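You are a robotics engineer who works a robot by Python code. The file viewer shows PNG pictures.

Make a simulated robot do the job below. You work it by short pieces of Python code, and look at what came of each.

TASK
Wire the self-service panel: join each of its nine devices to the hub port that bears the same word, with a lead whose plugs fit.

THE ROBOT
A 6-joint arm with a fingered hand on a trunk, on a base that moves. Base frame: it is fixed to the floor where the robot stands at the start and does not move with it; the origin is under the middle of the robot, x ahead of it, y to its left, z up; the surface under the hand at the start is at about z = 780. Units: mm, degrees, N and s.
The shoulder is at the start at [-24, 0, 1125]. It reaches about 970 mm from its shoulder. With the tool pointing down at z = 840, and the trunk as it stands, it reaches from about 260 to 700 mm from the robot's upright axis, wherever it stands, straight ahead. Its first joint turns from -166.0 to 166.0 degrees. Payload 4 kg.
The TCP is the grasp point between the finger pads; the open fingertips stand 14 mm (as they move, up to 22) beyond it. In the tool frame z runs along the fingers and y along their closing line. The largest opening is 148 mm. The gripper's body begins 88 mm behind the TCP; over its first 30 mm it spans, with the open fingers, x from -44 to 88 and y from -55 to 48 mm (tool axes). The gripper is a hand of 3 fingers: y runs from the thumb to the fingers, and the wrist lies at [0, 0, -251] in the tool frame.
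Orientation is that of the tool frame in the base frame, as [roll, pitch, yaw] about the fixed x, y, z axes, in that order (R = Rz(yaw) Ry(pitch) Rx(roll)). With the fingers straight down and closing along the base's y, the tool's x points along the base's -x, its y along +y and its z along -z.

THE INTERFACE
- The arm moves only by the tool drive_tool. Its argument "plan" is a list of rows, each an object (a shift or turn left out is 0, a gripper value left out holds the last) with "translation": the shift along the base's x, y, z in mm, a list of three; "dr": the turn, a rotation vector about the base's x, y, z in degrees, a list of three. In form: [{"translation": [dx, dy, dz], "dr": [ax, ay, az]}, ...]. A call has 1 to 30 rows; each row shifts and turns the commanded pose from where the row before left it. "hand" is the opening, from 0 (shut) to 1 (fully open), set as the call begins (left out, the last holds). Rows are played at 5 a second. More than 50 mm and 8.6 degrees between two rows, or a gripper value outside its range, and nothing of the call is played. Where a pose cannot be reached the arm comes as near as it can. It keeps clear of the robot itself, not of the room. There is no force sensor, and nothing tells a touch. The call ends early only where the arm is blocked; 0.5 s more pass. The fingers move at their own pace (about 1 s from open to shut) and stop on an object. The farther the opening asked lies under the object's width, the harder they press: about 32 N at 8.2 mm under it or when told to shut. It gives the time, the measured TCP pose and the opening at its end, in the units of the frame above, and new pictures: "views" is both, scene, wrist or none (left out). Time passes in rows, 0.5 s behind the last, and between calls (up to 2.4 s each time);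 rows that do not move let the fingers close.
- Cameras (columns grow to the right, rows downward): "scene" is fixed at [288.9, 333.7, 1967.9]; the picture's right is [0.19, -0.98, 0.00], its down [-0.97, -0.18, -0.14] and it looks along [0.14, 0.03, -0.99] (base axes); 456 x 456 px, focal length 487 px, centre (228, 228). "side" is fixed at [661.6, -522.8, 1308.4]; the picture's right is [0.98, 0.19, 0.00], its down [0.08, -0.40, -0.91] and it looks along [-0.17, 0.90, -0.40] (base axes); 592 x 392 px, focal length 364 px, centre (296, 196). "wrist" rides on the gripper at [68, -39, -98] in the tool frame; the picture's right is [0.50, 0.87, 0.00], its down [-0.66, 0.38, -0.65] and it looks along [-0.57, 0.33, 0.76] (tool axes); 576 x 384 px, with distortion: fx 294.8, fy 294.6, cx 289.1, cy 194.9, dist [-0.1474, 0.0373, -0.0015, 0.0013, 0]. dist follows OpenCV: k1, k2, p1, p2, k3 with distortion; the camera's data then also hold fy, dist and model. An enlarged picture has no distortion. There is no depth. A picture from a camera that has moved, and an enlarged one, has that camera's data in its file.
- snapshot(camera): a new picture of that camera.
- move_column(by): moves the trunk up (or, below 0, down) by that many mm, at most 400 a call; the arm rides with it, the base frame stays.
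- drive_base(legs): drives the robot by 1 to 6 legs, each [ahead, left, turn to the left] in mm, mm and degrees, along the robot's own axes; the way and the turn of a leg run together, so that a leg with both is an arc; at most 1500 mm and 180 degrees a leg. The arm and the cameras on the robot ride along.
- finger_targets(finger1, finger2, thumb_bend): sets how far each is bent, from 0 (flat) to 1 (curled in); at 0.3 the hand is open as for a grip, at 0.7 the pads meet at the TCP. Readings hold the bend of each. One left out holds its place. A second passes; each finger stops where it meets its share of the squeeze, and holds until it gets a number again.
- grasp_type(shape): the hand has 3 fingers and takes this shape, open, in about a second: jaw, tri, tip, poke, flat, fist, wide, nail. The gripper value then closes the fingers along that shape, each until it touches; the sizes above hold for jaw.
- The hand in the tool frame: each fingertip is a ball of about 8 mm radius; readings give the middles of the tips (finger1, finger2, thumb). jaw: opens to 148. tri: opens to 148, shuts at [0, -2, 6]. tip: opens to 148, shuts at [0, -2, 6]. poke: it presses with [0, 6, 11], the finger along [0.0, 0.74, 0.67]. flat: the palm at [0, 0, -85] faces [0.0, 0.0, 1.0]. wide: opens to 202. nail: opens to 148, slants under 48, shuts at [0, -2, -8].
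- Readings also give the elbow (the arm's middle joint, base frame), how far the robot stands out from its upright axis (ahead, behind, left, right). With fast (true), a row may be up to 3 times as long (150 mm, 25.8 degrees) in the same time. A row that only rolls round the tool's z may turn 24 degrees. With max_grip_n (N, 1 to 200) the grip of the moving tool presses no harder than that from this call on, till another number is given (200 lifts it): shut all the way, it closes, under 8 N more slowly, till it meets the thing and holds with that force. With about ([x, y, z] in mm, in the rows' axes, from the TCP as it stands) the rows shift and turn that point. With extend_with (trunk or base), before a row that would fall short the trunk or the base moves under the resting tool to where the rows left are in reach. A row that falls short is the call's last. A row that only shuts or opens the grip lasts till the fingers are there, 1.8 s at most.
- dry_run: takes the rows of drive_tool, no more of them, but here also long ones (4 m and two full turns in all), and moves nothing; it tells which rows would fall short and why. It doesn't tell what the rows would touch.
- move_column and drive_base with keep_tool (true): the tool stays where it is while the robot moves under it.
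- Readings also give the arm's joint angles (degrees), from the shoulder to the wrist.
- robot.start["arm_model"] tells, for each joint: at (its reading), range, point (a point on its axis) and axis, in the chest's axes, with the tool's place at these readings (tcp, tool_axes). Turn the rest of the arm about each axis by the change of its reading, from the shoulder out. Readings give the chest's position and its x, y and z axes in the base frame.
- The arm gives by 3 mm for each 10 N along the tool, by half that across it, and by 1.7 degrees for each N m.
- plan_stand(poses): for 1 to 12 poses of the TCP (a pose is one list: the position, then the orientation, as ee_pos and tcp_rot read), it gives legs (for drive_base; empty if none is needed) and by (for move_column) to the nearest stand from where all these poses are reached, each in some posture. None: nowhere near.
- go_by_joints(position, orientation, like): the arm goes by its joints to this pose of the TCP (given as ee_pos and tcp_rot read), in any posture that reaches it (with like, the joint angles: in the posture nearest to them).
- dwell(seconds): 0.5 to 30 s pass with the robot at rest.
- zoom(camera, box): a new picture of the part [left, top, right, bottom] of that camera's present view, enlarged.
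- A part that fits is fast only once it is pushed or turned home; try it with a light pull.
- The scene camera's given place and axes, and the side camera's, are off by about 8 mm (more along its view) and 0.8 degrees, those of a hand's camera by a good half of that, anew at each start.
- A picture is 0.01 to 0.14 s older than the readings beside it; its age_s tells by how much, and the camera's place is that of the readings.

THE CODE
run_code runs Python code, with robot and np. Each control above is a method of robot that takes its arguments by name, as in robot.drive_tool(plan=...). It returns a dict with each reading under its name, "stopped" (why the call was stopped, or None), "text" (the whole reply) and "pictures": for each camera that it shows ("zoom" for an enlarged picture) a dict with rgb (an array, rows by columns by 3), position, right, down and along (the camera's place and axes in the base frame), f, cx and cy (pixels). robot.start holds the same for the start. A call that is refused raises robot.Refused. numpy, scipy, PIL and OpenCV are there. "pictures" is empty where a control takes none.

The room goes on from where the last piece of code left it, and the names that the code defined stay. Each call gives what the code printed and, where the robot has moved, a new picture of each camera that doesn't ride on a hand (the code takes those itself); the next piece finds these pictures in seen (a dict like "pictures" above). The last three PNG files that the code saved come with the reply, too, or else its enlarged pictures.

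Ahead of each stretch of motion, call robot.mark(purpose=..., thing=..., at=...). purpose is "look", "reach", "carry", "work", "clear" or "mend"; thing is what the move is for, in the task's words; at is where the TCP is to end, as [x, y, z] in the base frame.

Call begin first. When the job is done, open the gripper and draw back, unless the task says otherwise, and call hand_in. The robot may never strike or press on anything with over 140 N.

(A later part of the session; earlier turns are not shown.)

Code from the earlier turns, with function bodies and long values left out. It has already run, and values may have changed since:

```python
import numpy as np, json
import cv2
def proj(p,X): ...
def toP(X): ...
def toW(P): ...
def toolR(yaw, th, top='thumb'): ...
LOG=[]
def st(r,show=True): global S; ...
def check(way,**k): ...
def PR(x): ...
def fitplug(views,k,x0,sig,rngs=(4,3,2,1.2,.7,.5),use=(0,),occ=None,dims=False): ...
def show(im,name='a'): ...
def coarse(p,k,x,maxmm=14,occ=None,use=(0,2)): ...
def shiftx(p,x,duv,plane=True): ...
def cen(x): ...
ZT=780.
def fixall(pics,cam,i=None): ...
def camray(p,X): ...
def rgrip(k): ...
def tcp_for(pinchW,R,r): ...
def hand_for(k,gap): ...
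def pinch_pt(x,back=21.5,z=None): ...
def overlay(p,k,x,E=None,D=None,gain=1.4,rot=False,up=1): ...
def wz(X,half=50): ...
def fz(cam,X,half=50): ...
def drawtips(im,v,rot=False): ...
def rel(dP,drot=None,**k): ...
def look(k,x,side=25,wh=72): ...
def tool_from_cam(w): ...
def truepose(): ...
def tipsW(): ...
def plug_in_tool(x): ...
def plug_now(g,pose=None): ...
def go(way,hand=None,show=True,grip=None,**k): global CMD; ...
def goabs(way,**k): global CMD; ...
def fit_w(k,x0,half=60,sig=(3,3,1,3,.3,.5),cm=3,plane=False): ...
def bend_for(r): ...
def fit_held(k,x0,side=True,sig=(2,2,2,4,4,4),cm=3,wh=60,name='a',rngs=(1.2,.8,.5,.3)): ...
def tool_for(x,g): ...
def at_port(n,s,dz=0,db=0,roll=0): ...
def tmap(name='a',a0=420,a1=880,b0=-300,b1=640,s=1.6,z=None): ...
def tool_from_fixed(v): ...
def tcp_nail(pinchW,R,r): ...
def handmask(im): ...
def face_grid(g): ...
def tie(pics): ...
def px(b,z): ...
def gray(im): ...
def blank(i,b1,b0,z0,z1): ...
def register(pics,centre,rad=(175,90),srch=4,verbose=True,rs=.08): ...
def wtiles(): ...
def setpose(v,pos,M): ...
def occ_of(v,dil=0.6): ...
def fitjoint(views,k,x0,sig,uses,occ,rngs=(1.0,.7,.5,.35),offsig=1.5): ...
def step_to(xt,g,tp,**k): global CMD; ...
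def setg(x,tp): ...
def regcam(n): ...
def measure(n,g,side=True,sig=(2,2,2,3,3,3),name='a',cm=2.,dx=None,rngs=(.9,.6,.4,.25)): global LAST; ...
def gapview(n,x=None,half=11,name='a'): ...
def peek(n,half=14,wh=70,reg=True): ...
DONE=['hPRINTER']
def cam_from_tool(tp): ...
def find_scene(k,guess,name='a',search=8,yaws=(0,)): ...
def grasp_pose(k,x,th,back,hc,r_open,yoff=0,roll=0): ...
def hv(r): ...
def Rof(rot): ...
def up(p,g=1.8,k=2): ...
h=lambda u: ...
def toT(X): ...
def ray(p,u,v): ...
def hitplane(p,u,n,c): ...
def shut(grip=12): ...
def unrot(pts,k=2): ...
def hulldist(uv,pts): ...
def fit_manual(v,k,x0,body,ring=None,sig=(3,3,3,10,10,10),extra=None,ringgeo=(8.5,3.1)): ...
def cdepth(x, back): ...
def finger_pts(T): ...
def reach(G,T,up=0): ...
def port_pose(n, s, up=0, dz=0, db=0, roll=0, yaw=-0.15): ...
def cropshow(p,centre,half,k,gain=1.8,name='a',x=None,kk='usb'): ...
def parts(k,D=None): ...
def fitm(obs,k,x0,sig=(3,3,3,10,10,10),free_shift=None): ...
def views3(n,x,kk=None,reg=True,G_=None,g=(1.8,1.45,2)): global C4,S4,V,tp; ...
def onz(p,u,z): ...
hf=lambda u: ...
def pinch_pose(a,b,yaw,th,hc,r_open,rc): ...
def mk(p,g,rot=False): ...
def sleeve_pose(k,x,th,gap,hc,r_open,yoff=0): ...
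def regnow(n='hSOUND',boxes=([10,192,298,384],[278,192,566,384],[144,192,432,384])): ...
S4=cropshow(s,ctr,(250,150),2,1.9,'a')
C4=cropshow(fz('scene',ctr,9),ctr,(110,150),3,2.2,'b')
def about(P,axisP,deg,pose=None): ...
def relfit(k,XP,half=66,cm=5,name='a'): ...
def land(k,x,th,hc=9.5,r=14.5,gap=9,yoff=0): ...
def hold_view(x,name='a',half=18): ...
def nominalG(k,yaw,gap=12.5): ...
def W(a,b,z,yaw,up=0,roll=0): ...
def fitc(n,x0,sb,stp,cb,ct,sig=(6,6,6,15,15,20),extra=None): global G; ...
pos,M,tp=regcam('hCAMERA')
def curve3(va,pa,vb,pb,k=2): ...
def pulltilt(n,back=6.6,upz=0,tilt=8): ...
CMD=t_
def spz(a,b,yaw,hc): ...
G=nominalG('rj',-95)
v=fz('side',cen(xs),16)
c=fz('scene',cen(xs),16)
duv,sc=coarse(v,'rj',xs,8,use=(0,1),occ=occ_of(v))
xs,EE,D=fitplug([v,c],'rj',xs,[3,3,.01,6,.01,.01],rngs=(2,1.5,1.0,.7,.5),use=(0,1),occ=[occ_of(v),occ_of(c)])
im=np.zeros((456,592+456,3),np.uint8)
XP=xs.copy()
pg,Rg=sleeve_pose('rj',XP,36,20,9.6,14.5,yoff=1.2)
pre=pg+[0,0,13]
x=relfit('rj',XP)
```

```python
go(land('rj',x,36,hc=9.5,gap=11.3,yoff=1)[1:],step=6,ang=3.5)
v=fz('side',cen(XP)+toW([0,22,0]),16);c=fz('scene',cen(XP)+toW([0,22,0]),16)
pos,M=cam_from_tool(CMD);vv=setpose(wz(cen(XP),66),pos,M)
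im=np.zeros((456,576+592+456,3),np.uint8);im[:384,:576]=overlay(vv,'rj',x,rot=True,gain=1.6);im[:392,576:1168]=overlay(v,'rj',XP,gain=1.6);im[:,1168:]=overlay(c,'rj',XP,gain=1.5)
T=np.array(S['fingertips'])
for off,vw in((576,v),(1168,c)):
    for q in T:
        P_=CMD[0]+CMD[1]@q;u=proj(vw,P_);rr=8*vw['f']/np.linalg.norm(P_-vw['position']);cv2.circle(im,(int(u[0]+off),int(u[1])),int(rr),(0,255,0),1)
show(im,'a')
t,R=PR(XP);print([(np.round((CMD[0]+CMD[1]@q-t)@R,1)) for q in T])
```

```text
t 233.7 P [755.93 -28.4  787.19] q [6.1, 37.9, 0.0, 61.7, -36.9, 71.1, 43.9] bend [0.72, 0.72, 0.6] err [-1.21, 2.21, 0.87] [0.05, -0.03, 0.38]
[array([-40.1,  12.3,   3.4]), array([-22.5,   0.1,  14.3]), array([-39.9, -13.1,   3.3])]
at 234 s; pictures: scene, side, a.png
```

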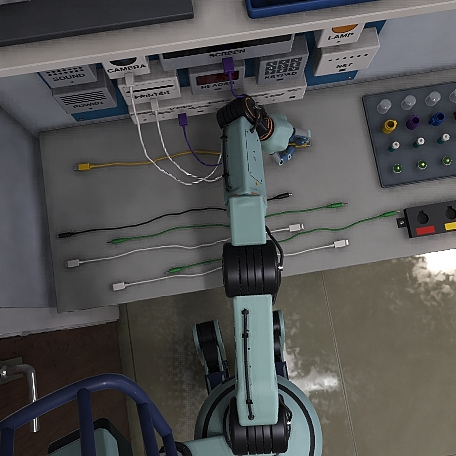

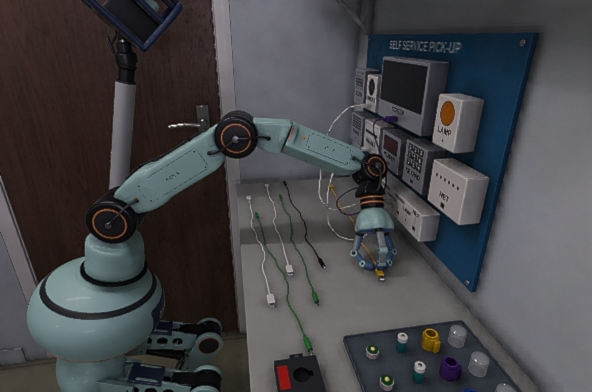

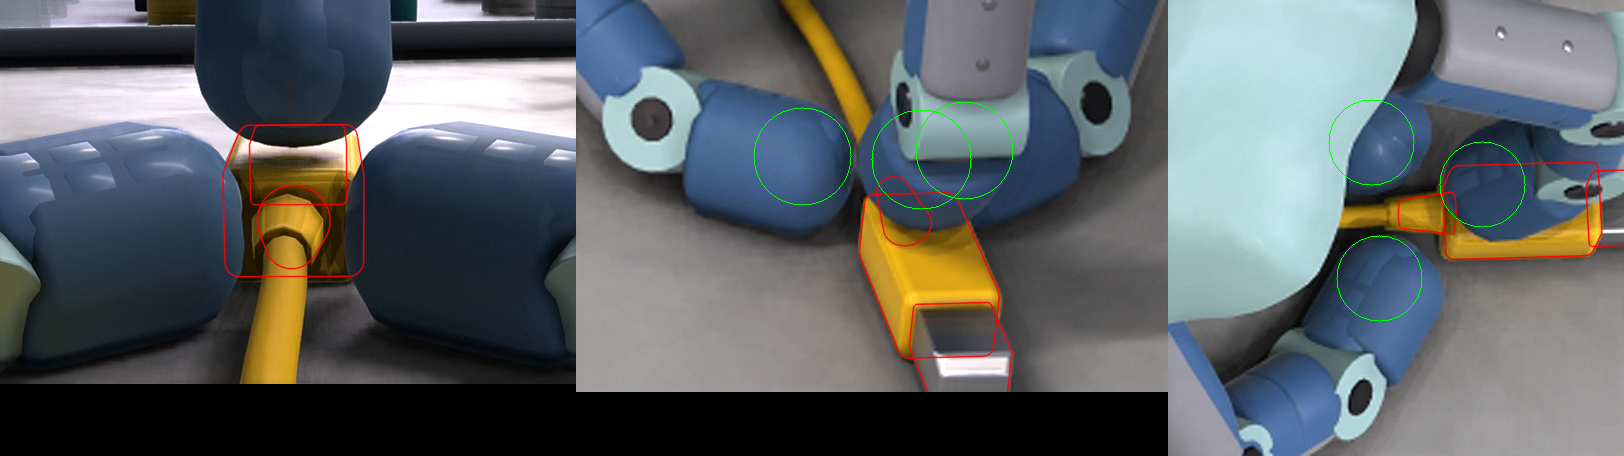

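```python
shut(12)
def pv(XP,k,name='a'):
    t,R=PR(XP);ctr=t-28*R[:,0]
    v=fz('side',ctr,16);c=fz('scene',ctr,16)
    pos,M=cam_from_tool(CMD);vv=setpose(wz(cen(XP),66),pos,M)
    im=np.zeros((456,576+592+456,3),np.uint8);im[:384,:576]=up(vv,1.7,1)[::-1,::-1];im[:392,576:1168]=overlay(v,k,XP,gain=1.6);im[:,1168:]=overlay(c,k,XP,gain=1.5);show(im,name)
    T=np.array(S['fingertips']);print('f2-f1 %.1f f2-th %.1f f1-th %.1f'%(np.linalg.norm(T[1]-T[0]),np.linalg.norm(T[1]-T[2]),np.linalg.norm(T[0]-T[2])),toP(truepose()[0]-CMD[0]))
pv(XP,'rj')
```

```text
t 234.9 tips [[8.0, 6.6, -8.0], [-5.4, 3.3, -9.4], [0.3, -8.6, -7.9]] [0.74, 0.76, 0.63] None
f2-f1 13.9 f2-th 13.3 f1-th 17.0 [-1.11  2.17  0.98]
at 235 s; pictures: scene, side, a.png
```

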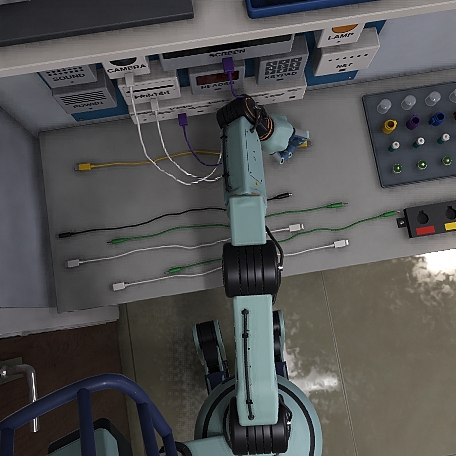

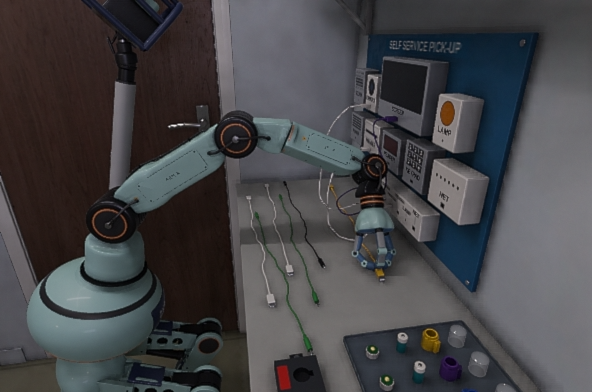

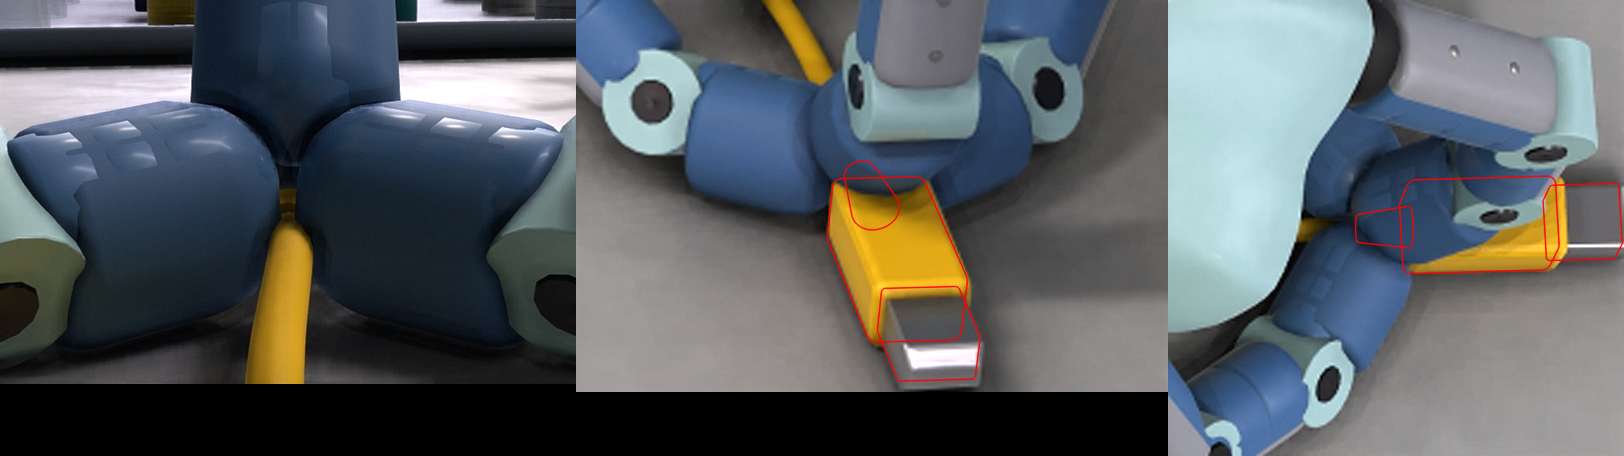

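```python
G=nominalG('rj',x[3]+1,gap=13.5)
robot.mark(purpose='carry',thing='yellow lead, first plug to hub port NET',at=[float(v) for v in tool_for(port_pose('hNET',14),G)[0]])
rel([-3,0,22],step=9)
hold_view(plug_now(G,CMD));print(S['fingertips'])
```

```text
t 236.0 P [752.76 -29.16 810.15] q [6.2, 36.1, 0.0, 61.5, -36.6, 72.7, 42.5] bend [0.74, 0.76, 0.63] err [-1.38, 1.46, 1.83] [-0.18, -0.09, 0.35]
[[8.0, 6.6, -8.0], [-5.4, 3.3, -9.4], [0.3, -8.6, -7.9]]
at 236 s; pictures: scene, side, a.png
```

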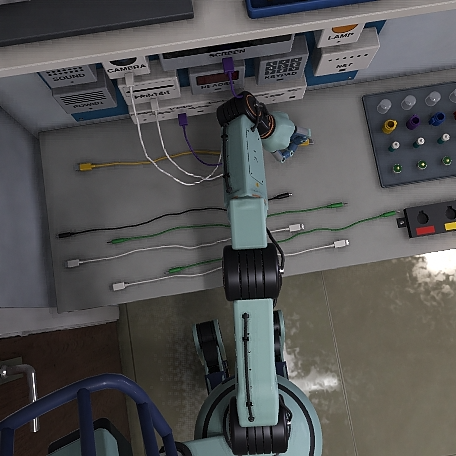

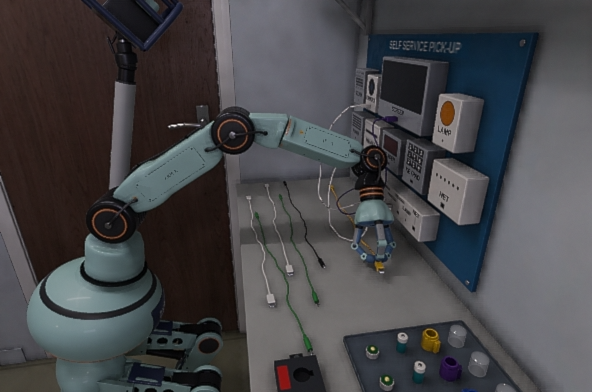

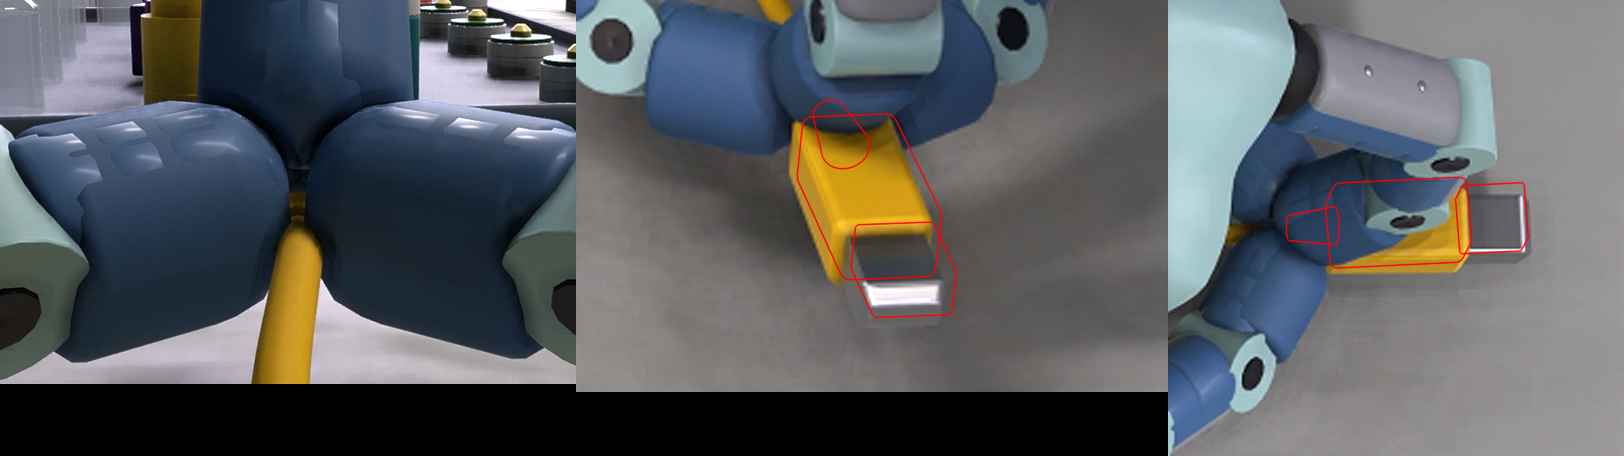

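```python
way=[W(765,-58,845,-62),W(790,-38,880,-22),tool_for(port_pose('hNET',14,0,roll=0),G)]
o=check(way,step=32,ang=6);np.set_printoptions(precision=1);print(o[::2]);np.set_printoptions(precision=2)
if o[:,6].max()<1:
    go(way,step=32,ang=6)
    x=views3('hNET',None,G_=G);print(S['fingertips'])
```

```text
[[   6.4   34.7   63.8  -36.9   70.3   40.7    0.   753.3  -30.6  811.9  762.1  116.7 1015. ]
 [   6.9   28.6   73.1  -38.6   60.8   33.6    0.   751.4  -30.6  824.5  730.9  115.6 1027.6]
 [   8.1   23.5   80.4  -39.1   51.7   25.     0.   750.5  -30.4  836.5  701.6  108.8 1039.5]
 [   9.9   19.2   86.   -37.4   43.    13.9    0.   750.4  -30.4  847.7  675.    96.5 1050.8]
 [  12.3   15.9   89.8  -31.8   35.2   -1.3    0.   752.   -29.6  858.9  653.1   79.9 1062. ]
 [  15.2   13.8   91.7  -20.    29.1  -22.5    0.   755.3  -28.2  869.5  636.7   59.6 1072.6]
 [  18.4   12.9   91.9   -1.6   26.5  -50.2    0.   759.7  -26.7  878.2  626.1   36.1 1081.2]
 [  21.7   13.6   90.1   17.7   28.6  -78.7    0.   766.7  -25.7  884.2  623.5    9.5 1087.3]
 [  24.5   16.2   85.4   30.9   34.9 -100.5    0.   779.2  -25.6  888.7  631.8  -19.4 1091.7]]
t 240.0 P [779.61 -24.62 889.52] q [25.1, 16.8, 0.0, 84.2, 33.3, 36.8, -104.5] bend [0.74, 0.76, 0.63] err [-2.3, 0.96, 0.22] [0.23, -0.1, 0.23]
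register 38 shift [0.99, -0.76, 0.79] rot [-0.0, -0.06, -0.0] res 0.029 out 0
assumed [811.85 -25.51 890.31   0.02   0.1    0.21] tip-port [-15.31   0.19   1.09]
[[8.0, 6.6, -8.0], [-5.4, 3.3, -9.4], [0.3, -8.6, -7.9]]
at 240 s; pictures: scene, side, b.png, a.png
```

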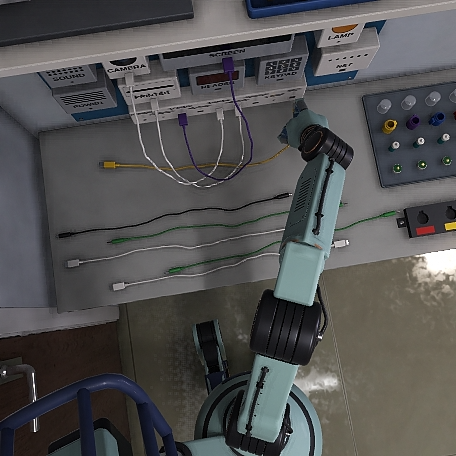

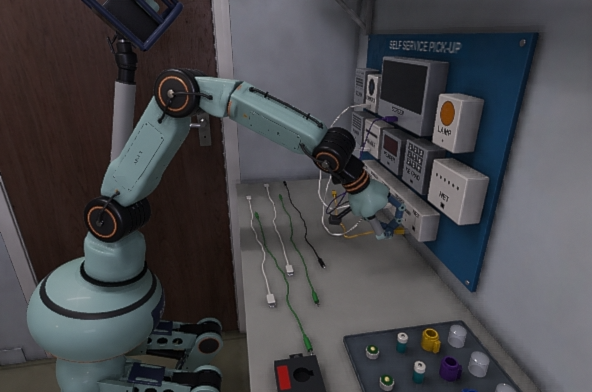

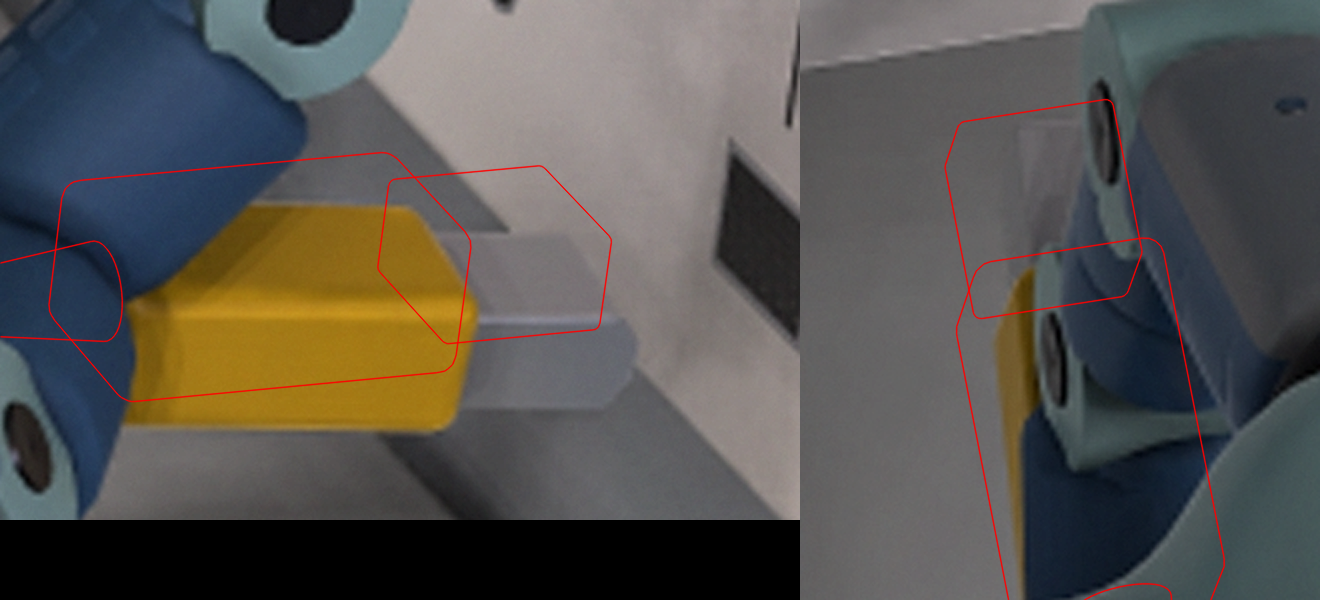

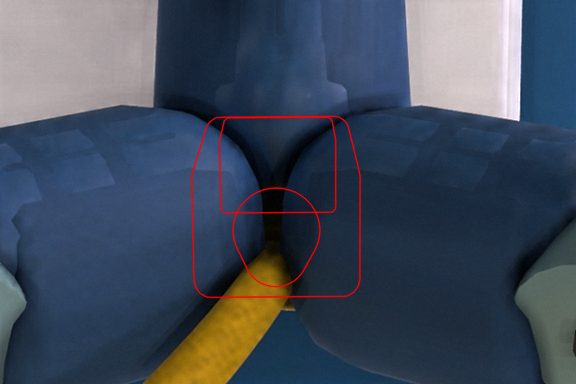

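```python
x=fitc('hNET',x+[0,-3,-2,-6,-3,0],[(260,205),(330,206),(400,207),(430,232),(455,268),(477,320),(468,370),(459,410),(430,432),(300,430),(150,427)],
 [(480,232),(550,233),(590,262),(615,298),(480,408),(590,408)],
 [(997,360),(1005,450),(1014,540),(1003,312),(1012,283),(1028,268)],[(1045,120),(1075,117),(1015,145),(1010,180),(1016,240)])
im=np.zeros((600,1320,3),np.uint8);im[:520,:800]=overlay(S4,'rj',x,gain=2.2);im[:,800:]=overlay(C4,'rj',x,gain=2.4);show(im,'b')
```

```text
fit [811.61 -29.43 887.5   -7.2   -2.44   3.16  -0.08   0.03   0.01  -0.09] sd [0.29 0.29 0.37 0.59 0.62 1.68] 
 res [-0.0, -0.1, -0.1, -1.7, -0.6, 0.1, 0.7, 0.5, -0.1, -0.3, -0.7, 0.8, 0.8, -0.4, 0.2, 0.7, 0.4, 1.0, 0.4, -0.6, 0.3, 1.4, -1.6, -0.3, 0.5, 0.3, -0.6, -1.2]
tips [[-40.3, 8.9, 5.0], [-32.3, 0.8, 12.7], [-38.9, -8.0, 5.3]] theta_eff 38.2 knuckles [-20.9 -20.3]
tip end - port [-15.65  -5.18  -2.23]
at 240 s; pictures: b.png
```

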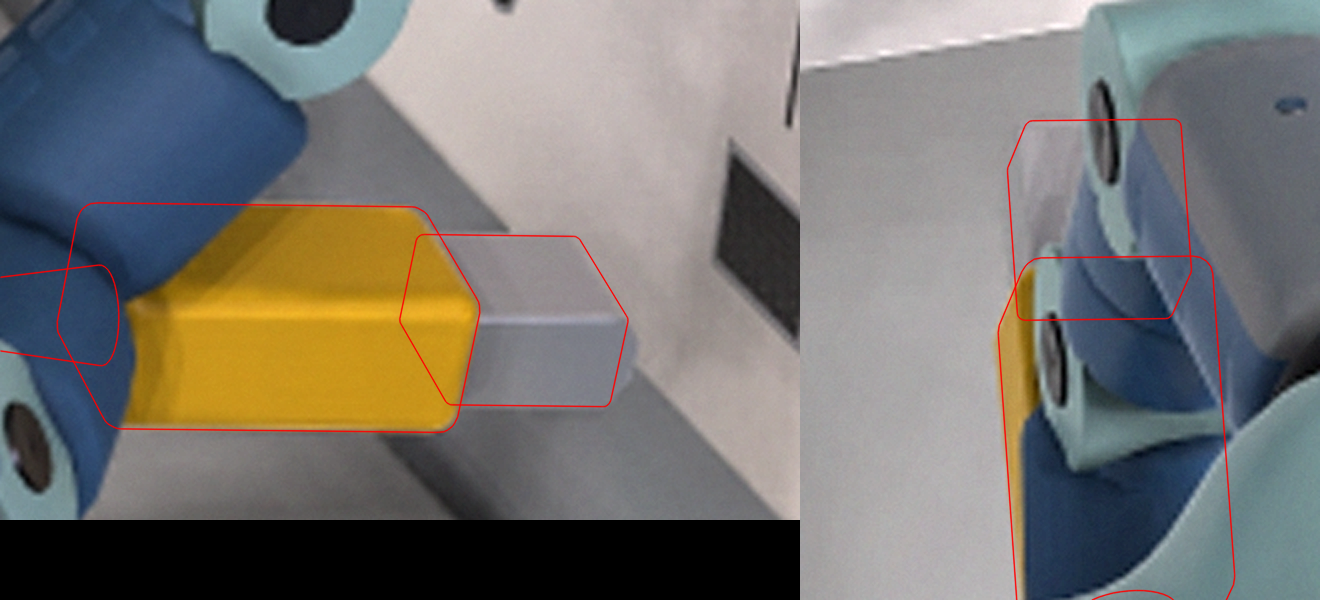

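```python
robot.mark(purpose='work',thing='yellow lead plug into hub port NET',at=[float(v) for v in tool_for(port_pose('hNET',-11.5),G)[0]])
step_to(port_pose('hNET',3.0,0,roll=0),G,tp,step=4,ang=2.5)
x=views3('hNET',None,G_=G,g=(2.1,2.2,2));print(S['fingertips'])
```

```text
t 241.4 P [792.31 -23.48 890.61] q [25.4, 18.1, 0.0, 83.0, 37.2, 36.5, -115.4] bend [0.74, 0.76, 0.63] err [-0.5, 2.03, -0.1] [-0.19, 0.28, -0.33]
register 32 shift [-0.06, -2.12, -0.19] rot [0.02, -0.08, -0.07] res 0.018 out 0
assumed [823.6  -26.17 888.77  -0.55  -0.28  -0.28] tip-port [-3.56 -0.58 -0.53]
[[8.0, 6.6, -8.0], [-5.4, 3.3, -9.4], [0.3, -8.6, -7.9]]
at 241 s; pictures: scene, side, b.png, a.png
```

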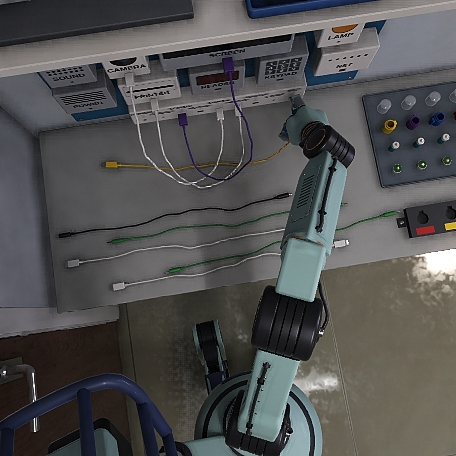

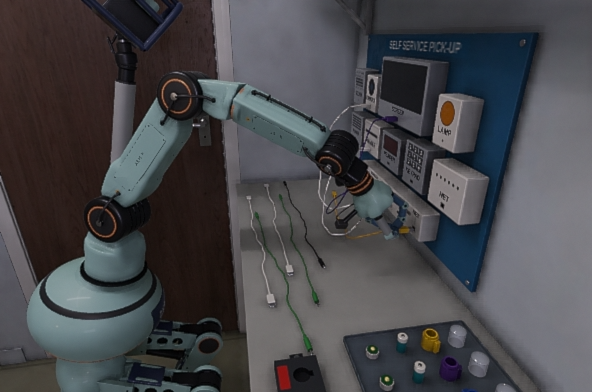

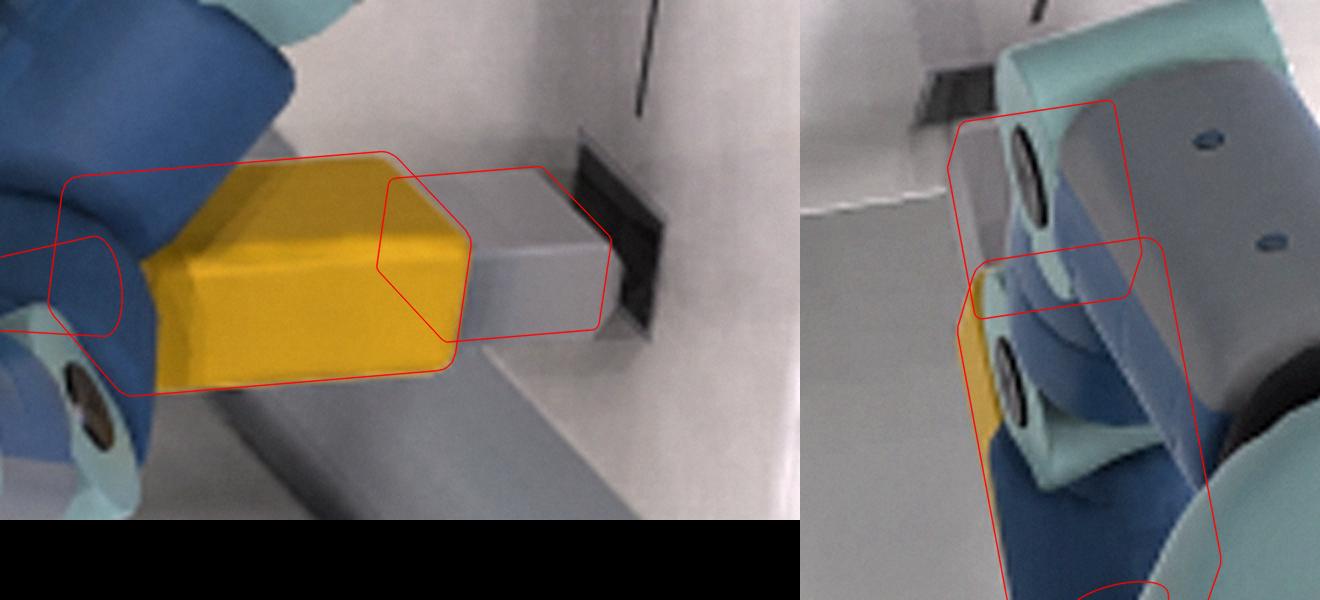

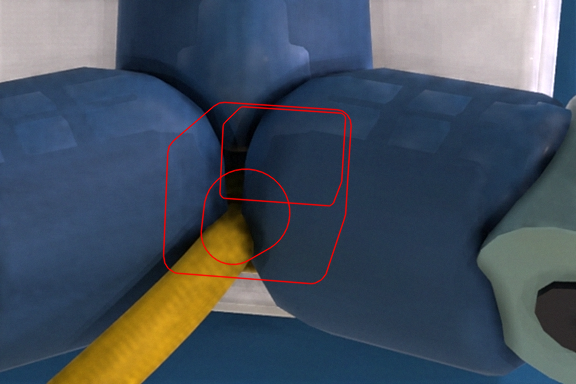

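```python
CMD=tp
go([(CMD[0]+toW([2.0,0.6,0.55]),CMD[1]),(CMD[0]+toW([7.6,0.6,0.3]),CMD[1])],step=3)
x=views3('hNET',None,G_=G,g=(2.1,2.2,2));print(S['fingertips'])
```

```text
t 242.6 P [798.6  -23.89 890.93] q [25.0, 19.0, 0.0, 81.2, 36.2, 36.9, -114.1] bend [0.74, 0.76, 0.63] err [-1.26, 1.29, 0.23] [-0.0, -0.02, 0.17]
register 30 shift [0.44, -1.39, 0.04] rot [0.01, -0.11, -0.02] res 0.021 out 0
assumed [830.41 -25.87 889.34  -0.48  -0.27  -0.32] tip-port [ 3.25 -0.27  0.05]
[[8.0, 6.6, -8.0], [-5.4, 3.3, -9.4], [0.3, -8.6, -7.9]]
at 243 s; pictures: scene, side, b.png, a.png
```

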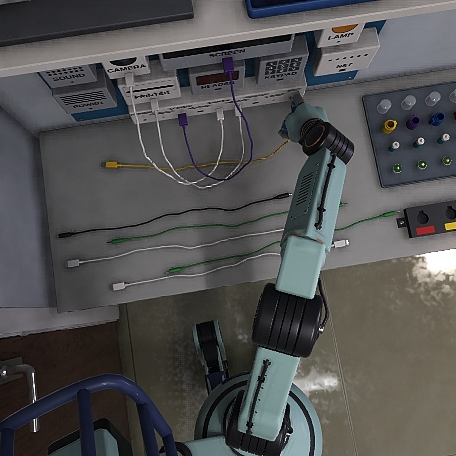

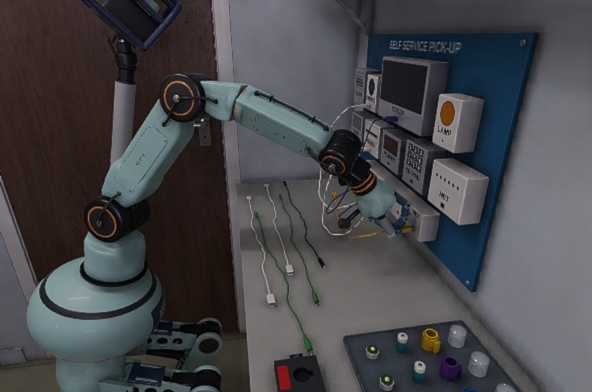

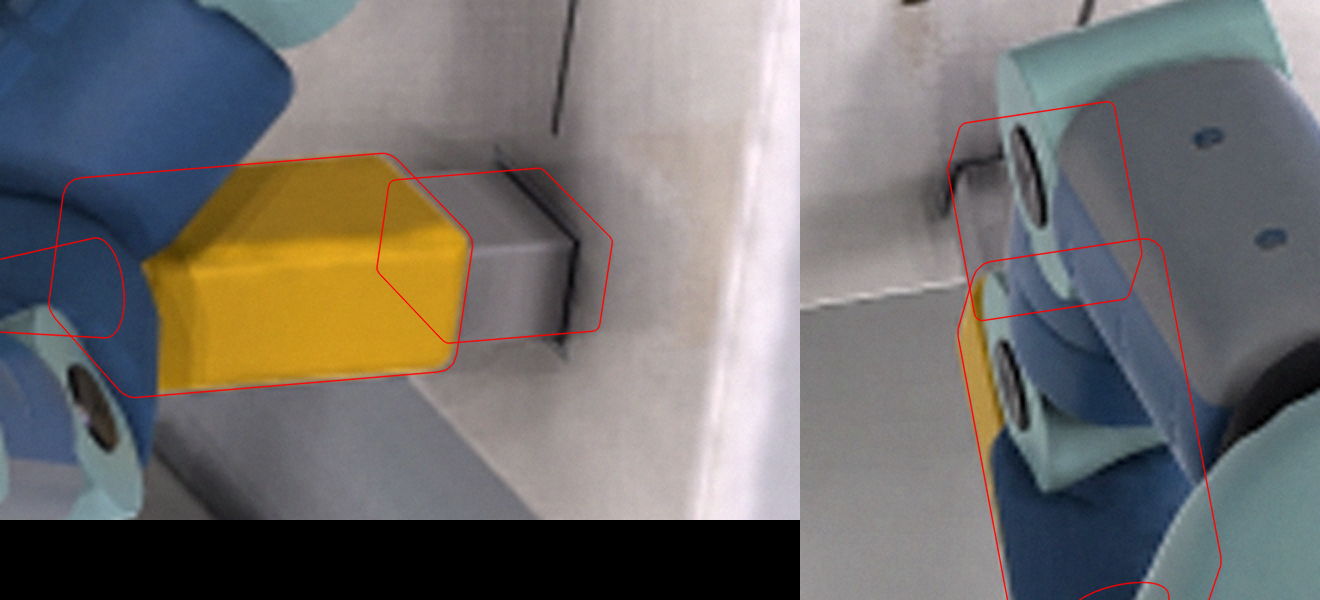

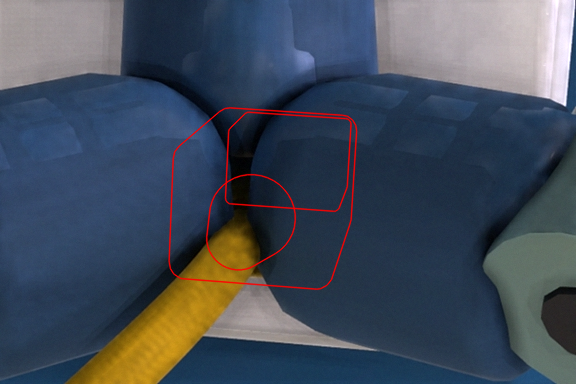

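```python
rel([13.0,0.2,-1.5],step=3.5)
x=views3('hNET',port_pose('hNET',-11.5),g=(2.1,2.2,2))
print(toP(tp[0]),toP(tp[0]-CMD[0]),plug_now(G,tp),S['fingertips'])
```

```text
t 243.8 P [808.75 -25.07 889.68] q [24.4, 20.7, 0.0, 78.5, 34.7, 37.6, -112.1] bend [0.74, 0.76, 0.63] err [-4.11, -0.09, 0.49] [-0.02, 0.14, -0.03]
register 29 shift [-0.1, 0.0, 1.02] rot [-0.01, -0.0, 0.03] res 0.017 out 2
assumed [838.66 -25.66 889.24  -0.15   0.     0.  ] tip-port [11.5 -0.   0. ]
[808.66 -25.07 890.72] [-4.2  -0.09  1.52] [840.   -25.48 889.02  -0.59  -0.42  -0.28] [[7.8, 5.3, -7.8], [-4.5, 3.7, -11.1], [0.0, -9.6, -8.0]]
at 244 s; pictures: scene, side, b.png, a.png
```

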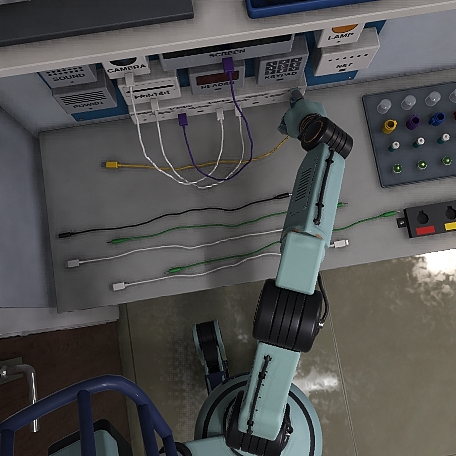

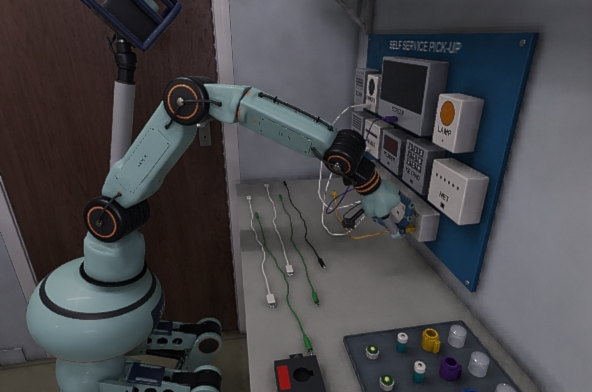

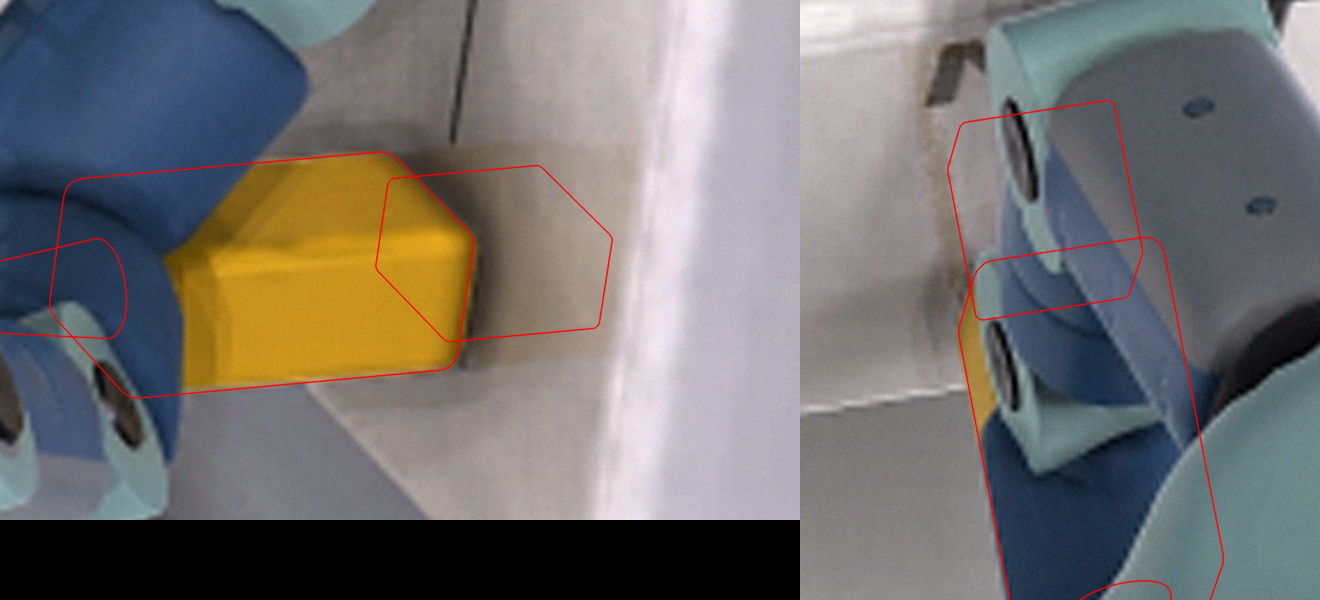

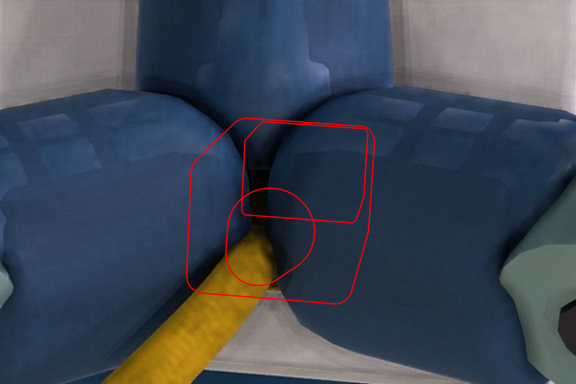

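```python
t_=pulltilt('hNET',6.2,1.5,tilt=5.5)
print(toP(t_[0]),S['fingertips'])
tmap('a')
```

```text
register 26 shift [0.48, -0.96, 0.53] rot [0.02, -0.07, -0.13] res 0.021 out 2
tcp-cmd [1.6  0.   0.22]
[808.38 -24.98 891.4 ] [[8.3, 5.5, -8.0], [-5.1, 3.3, -10.1], [-0.2, -10.2, -7.5]]
at 245 s; pictures: scene, side, b.png, a.png
```

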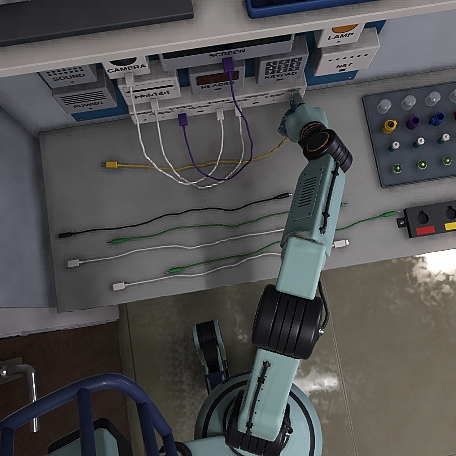

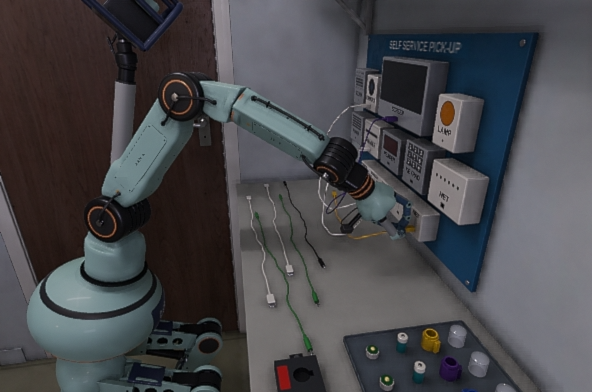

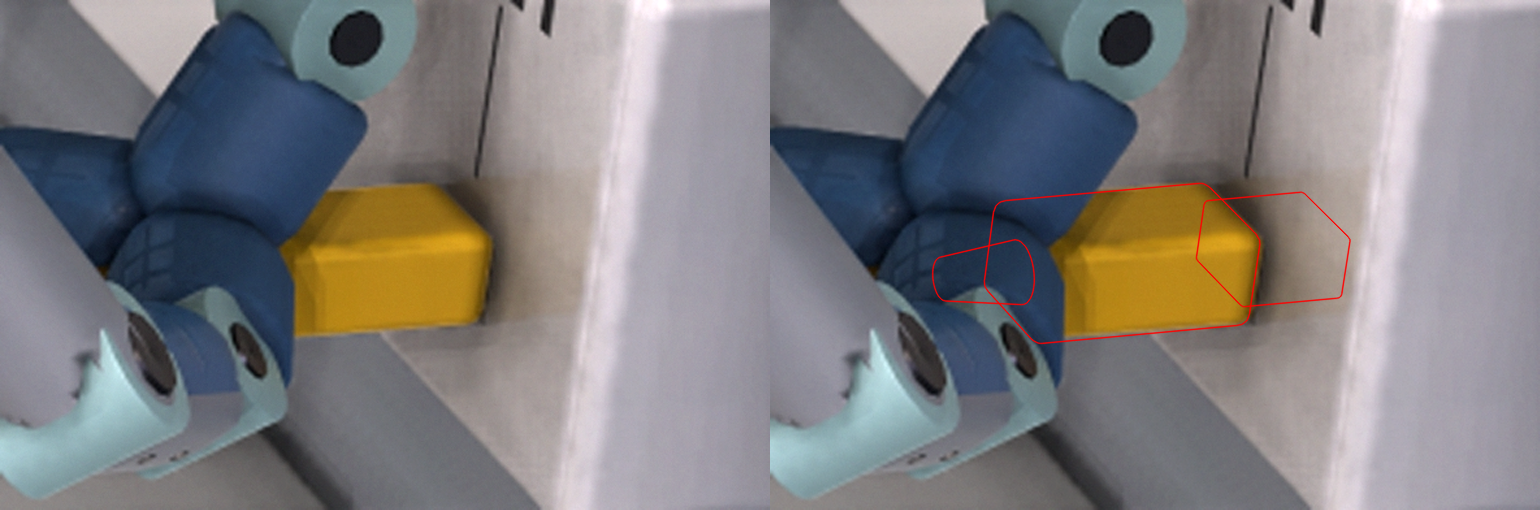

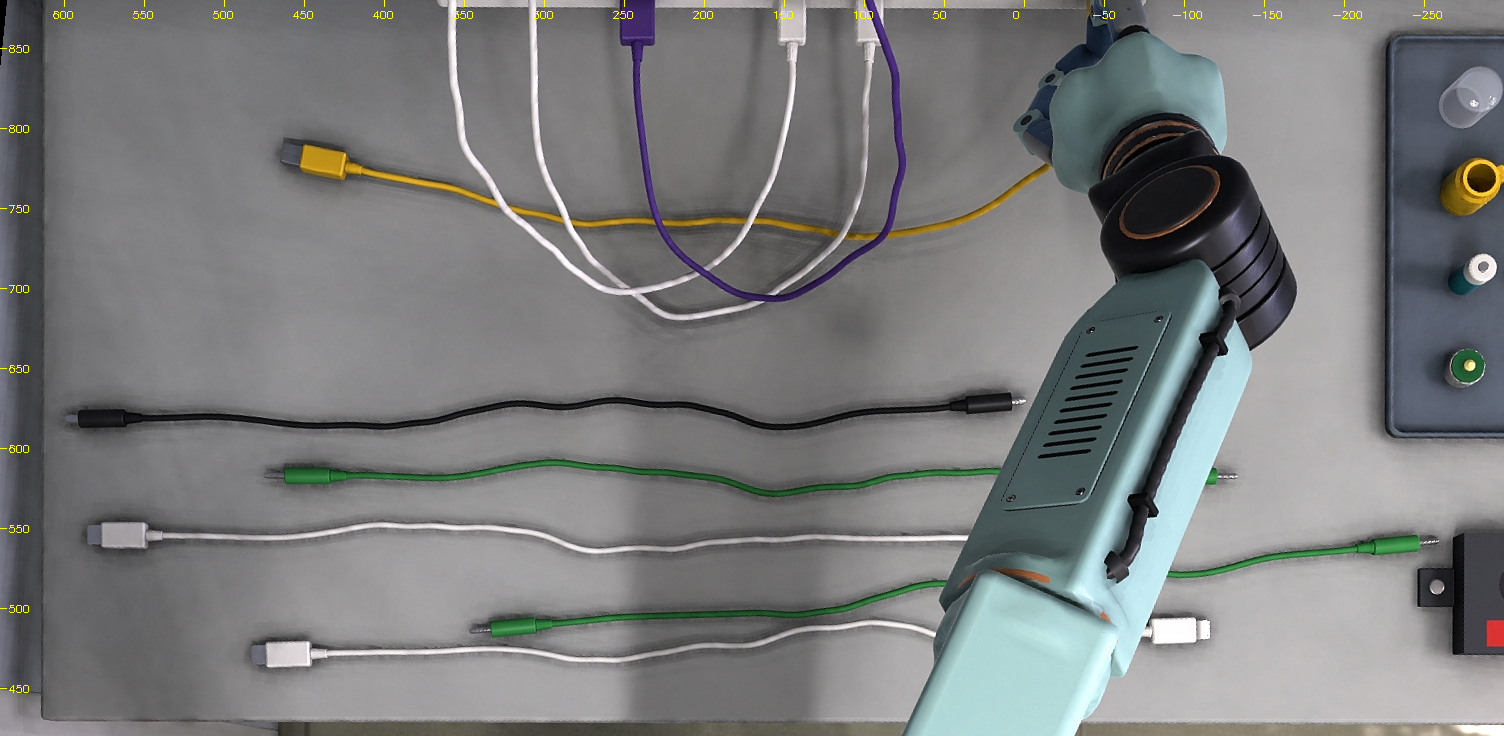

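```python
CMD=t_;DONE.append('hNET')
XP,im=find_scene('rj',(782,451,80),name='a',search=8,yaws=(-6,0,6))
yo=71-XP[3]
pg,Rg=sleeve_pose('rj',XP,36,20,9.6,14.5,yoff=yo);pre=pg+[0,0,17]
p1=(CMD[0]+toW([-24,0,16]),CMD[1])
way=[p1,(toW([700,-15,945]),toolR(8,40,'f2')),(toW([600,90,930]),toolR(15,36,'f2')),(toW([592,300,890]),toolR(38,36,'f2')),(toW([690,425,845]),toolR(60,36,'f2')),(pre,Rg)]
np.set_printoptions(precision=1);print(check(way,step=42,ang=7.5));np.set_printoptions(precision=2);print(toP(pre))
```

```text
scene [780.4  449.8  785.27  78.75   0.     0.  ] 0.38
[[  26.6   15.4   88.1   49.1   32.3 -127.3    0.   789.6  -25.2  904.3  616.4  -32.5 1085.8]
 [  29.2   10.3   92.1   48.5   36.8 -127.1    0.   752.5  -23.7  926.   584.2  -36.7 1111.8]
 [  31.9    5.5   96.    48.1   41.7 -127.     0.   714.2  -19.2  943.   552.   -39.  1133.6]
 [  33.1    0.8  101.8   48.6   43.5 -129.3    0.   679.1   -4.   944.3  522.1  -29.3 1138.5]
 [  32.3   -4.5  108.8   48.6   43.4 -131.2    0.   645.6   24.6  940.7  493.3   -5.3 1138. ]
 [  29.8   -9.6  115.    47.4   42.3 -131.     0.   617.4   59.3  935.3  470.1   25.  1135.6]
 [  26.2  -13.2  119.2   45.4   41.  -129.2    0.   599.1   92.2  929.6  456.8   53.2 1132.7]
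 [  22.2  -15.4  122.4   45.6   40.1 -130.7    0.   588.1  127.4  923.6  449.2   77.5 1126.6]
 [  16.2  -17.   124.9   44.6   37.8 -130.     0.   580.9  168.9  916.5  446.4  108.4 1119.5]
 [   8.8  -17.2  126.3   42.7   34.6 -127.6    0.   578.4  213.3  908.6  449.   142.5 1111.6]
 [   1.4  -15.8  126.2   40.4   31.3 -124.9    0.   581.4  256.9  900.   457.8  176.3 1103.1]
 [  -4.6  -12.6  124.4   38.9   29.  -123.6    0.   590.6  296.2  891.   473.6  206.4 1094. ]
 [  -9.1   -7.6  120.3   38.7   28.6 -125.     0.   608.3  334.1  881.5  500.2  233.6 1084.5]
 [ -12.7   -1.2  114.    38.2   29.4 -126.5    0.   633.7  373.4  871.1  535.8  263.  1074.2]
 [ -14.7    5.6  106.5   38.1   31.8 -129.3    0.   661.9  406.2  859.5  575.   286.9 1062.6]
 [ -14.7   11.7   99.2   38.9   35.7 -134.1    0.   687.7  424.3  846.4  612.7  297.3 1049.5]
 [ -13.1   18.    91.4   39.8   40.7 -139.2    0.   717.1  426.6  830.7  653.1  293.7 1033.7]
 [ -10.5   26.2   80.    39.4   47.5 -143.3    0.   757.7  419.6  811.7  705.   281.7 1014.8]
 [  -9.4   29.8   74.7   39.    50.6 -144.6    0.   774.7  414.   803.7  726.7  274.5 1006.7]]
[774.73 413.99 803.65]
at 245 s; pictures: a.png
```

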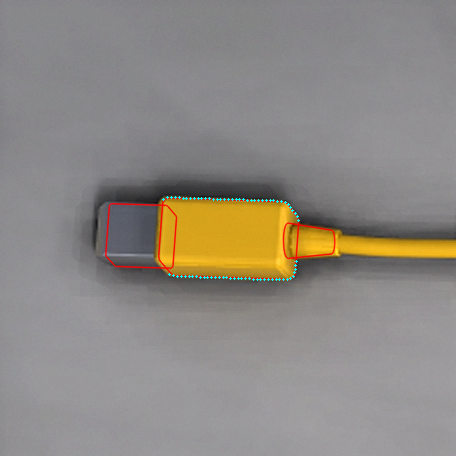

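```python
robot.mark(purpose='clear',thing='yellow lead plug in hub port NET',at=[float(v) for v in p1[0]])
go([p1],hand=hv(14.5),step=14)
robot.mark(purpose='reach',thing='yellow lead, second plug',at=[float(v) for v in pg])
go(way[1:],step=42,ang=7.5)
x=relfit('rj',XP)
s=gapview('hNET',name='b')
```

```text
t 245.8 P [783.97 -24.86 906.39] q [26.8, 14.4, 0.0, 89.1, 49.2, 32.5, -127.6] bend [0.72, 0.72, 0.6] err [-0.41, 0.12, -1.01] [-0.01, 0.03, -0.03]
t 249.9 P [773.39 414.59 803.4 ] q [-9.6, 29.9, 0.0, 74.3, 38.4, 50.9, -144.0] bend [0.72, 0.72, 0.6] err [-1.34, 0.6, -0.26] [-0.23, 0.08, 0.11]
plug in the command frame [780.59 448.84 785.99  79.08  -0.32   0.26] minus scene [ 0.19 -0.96  0.73  0.33] 52
at 250 s; pictures: scene, side, a.png, b.png
```

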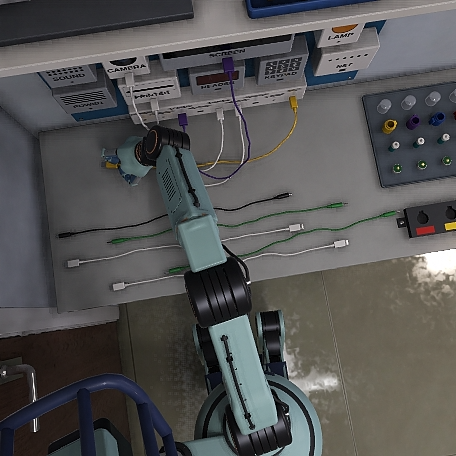

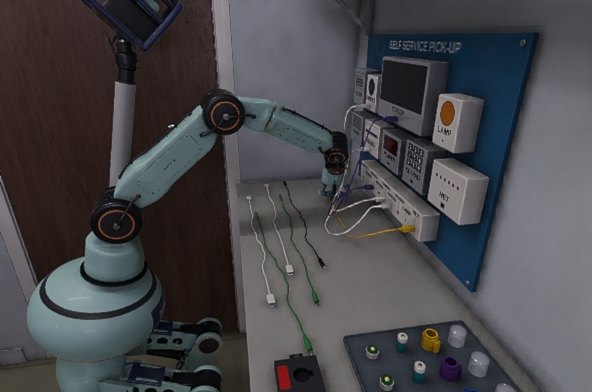

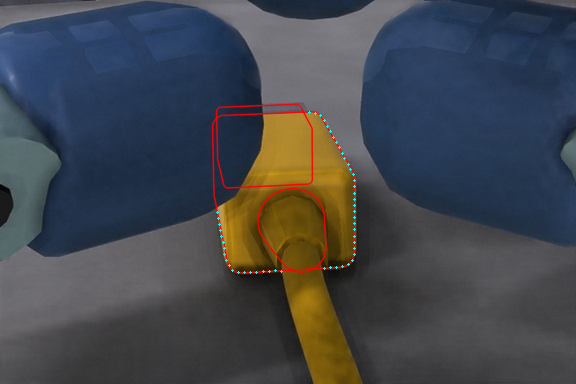

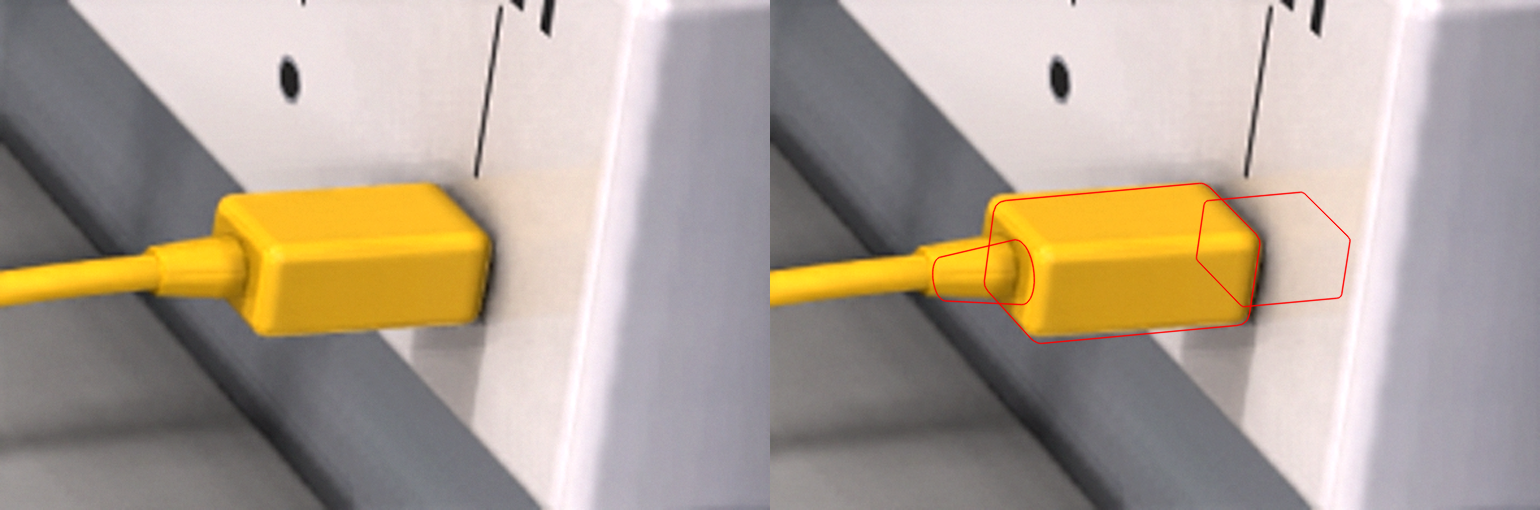

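```python
w=land('rj',x,36,hc=9.3,gap=11.9,yoff=-7)
w[-1]=(w[-1][0]+toW([-1.3,0.3,0]),w[-1][1])
go(w,step=6,ang=3.5)
shut(12)
pv(XP,'rj')
```

```text
t 251.3 P [773.45 422.35 786.5 ] q [-10.2, 31.4, 0.0, 74.4, 39.2, 49.7, -145.5] bend [0.72, 0.72, 0.6] err [-1.78, 1.05, -0.36] [-0.33, 0.06, -0.1]
t 252.3 tips [[8.0, 6.3, -7.6], [-6.5, 2.5, -11.5], [-0.3, -9.1, -9.0]] [0.74, 0.76, 0.62] None
f2-f1 15.5 f2-th 13.4 f1-th 17.6 [-1.76  1.15 -0.54]
at 252 s; pictures: scene, side, a.png
```

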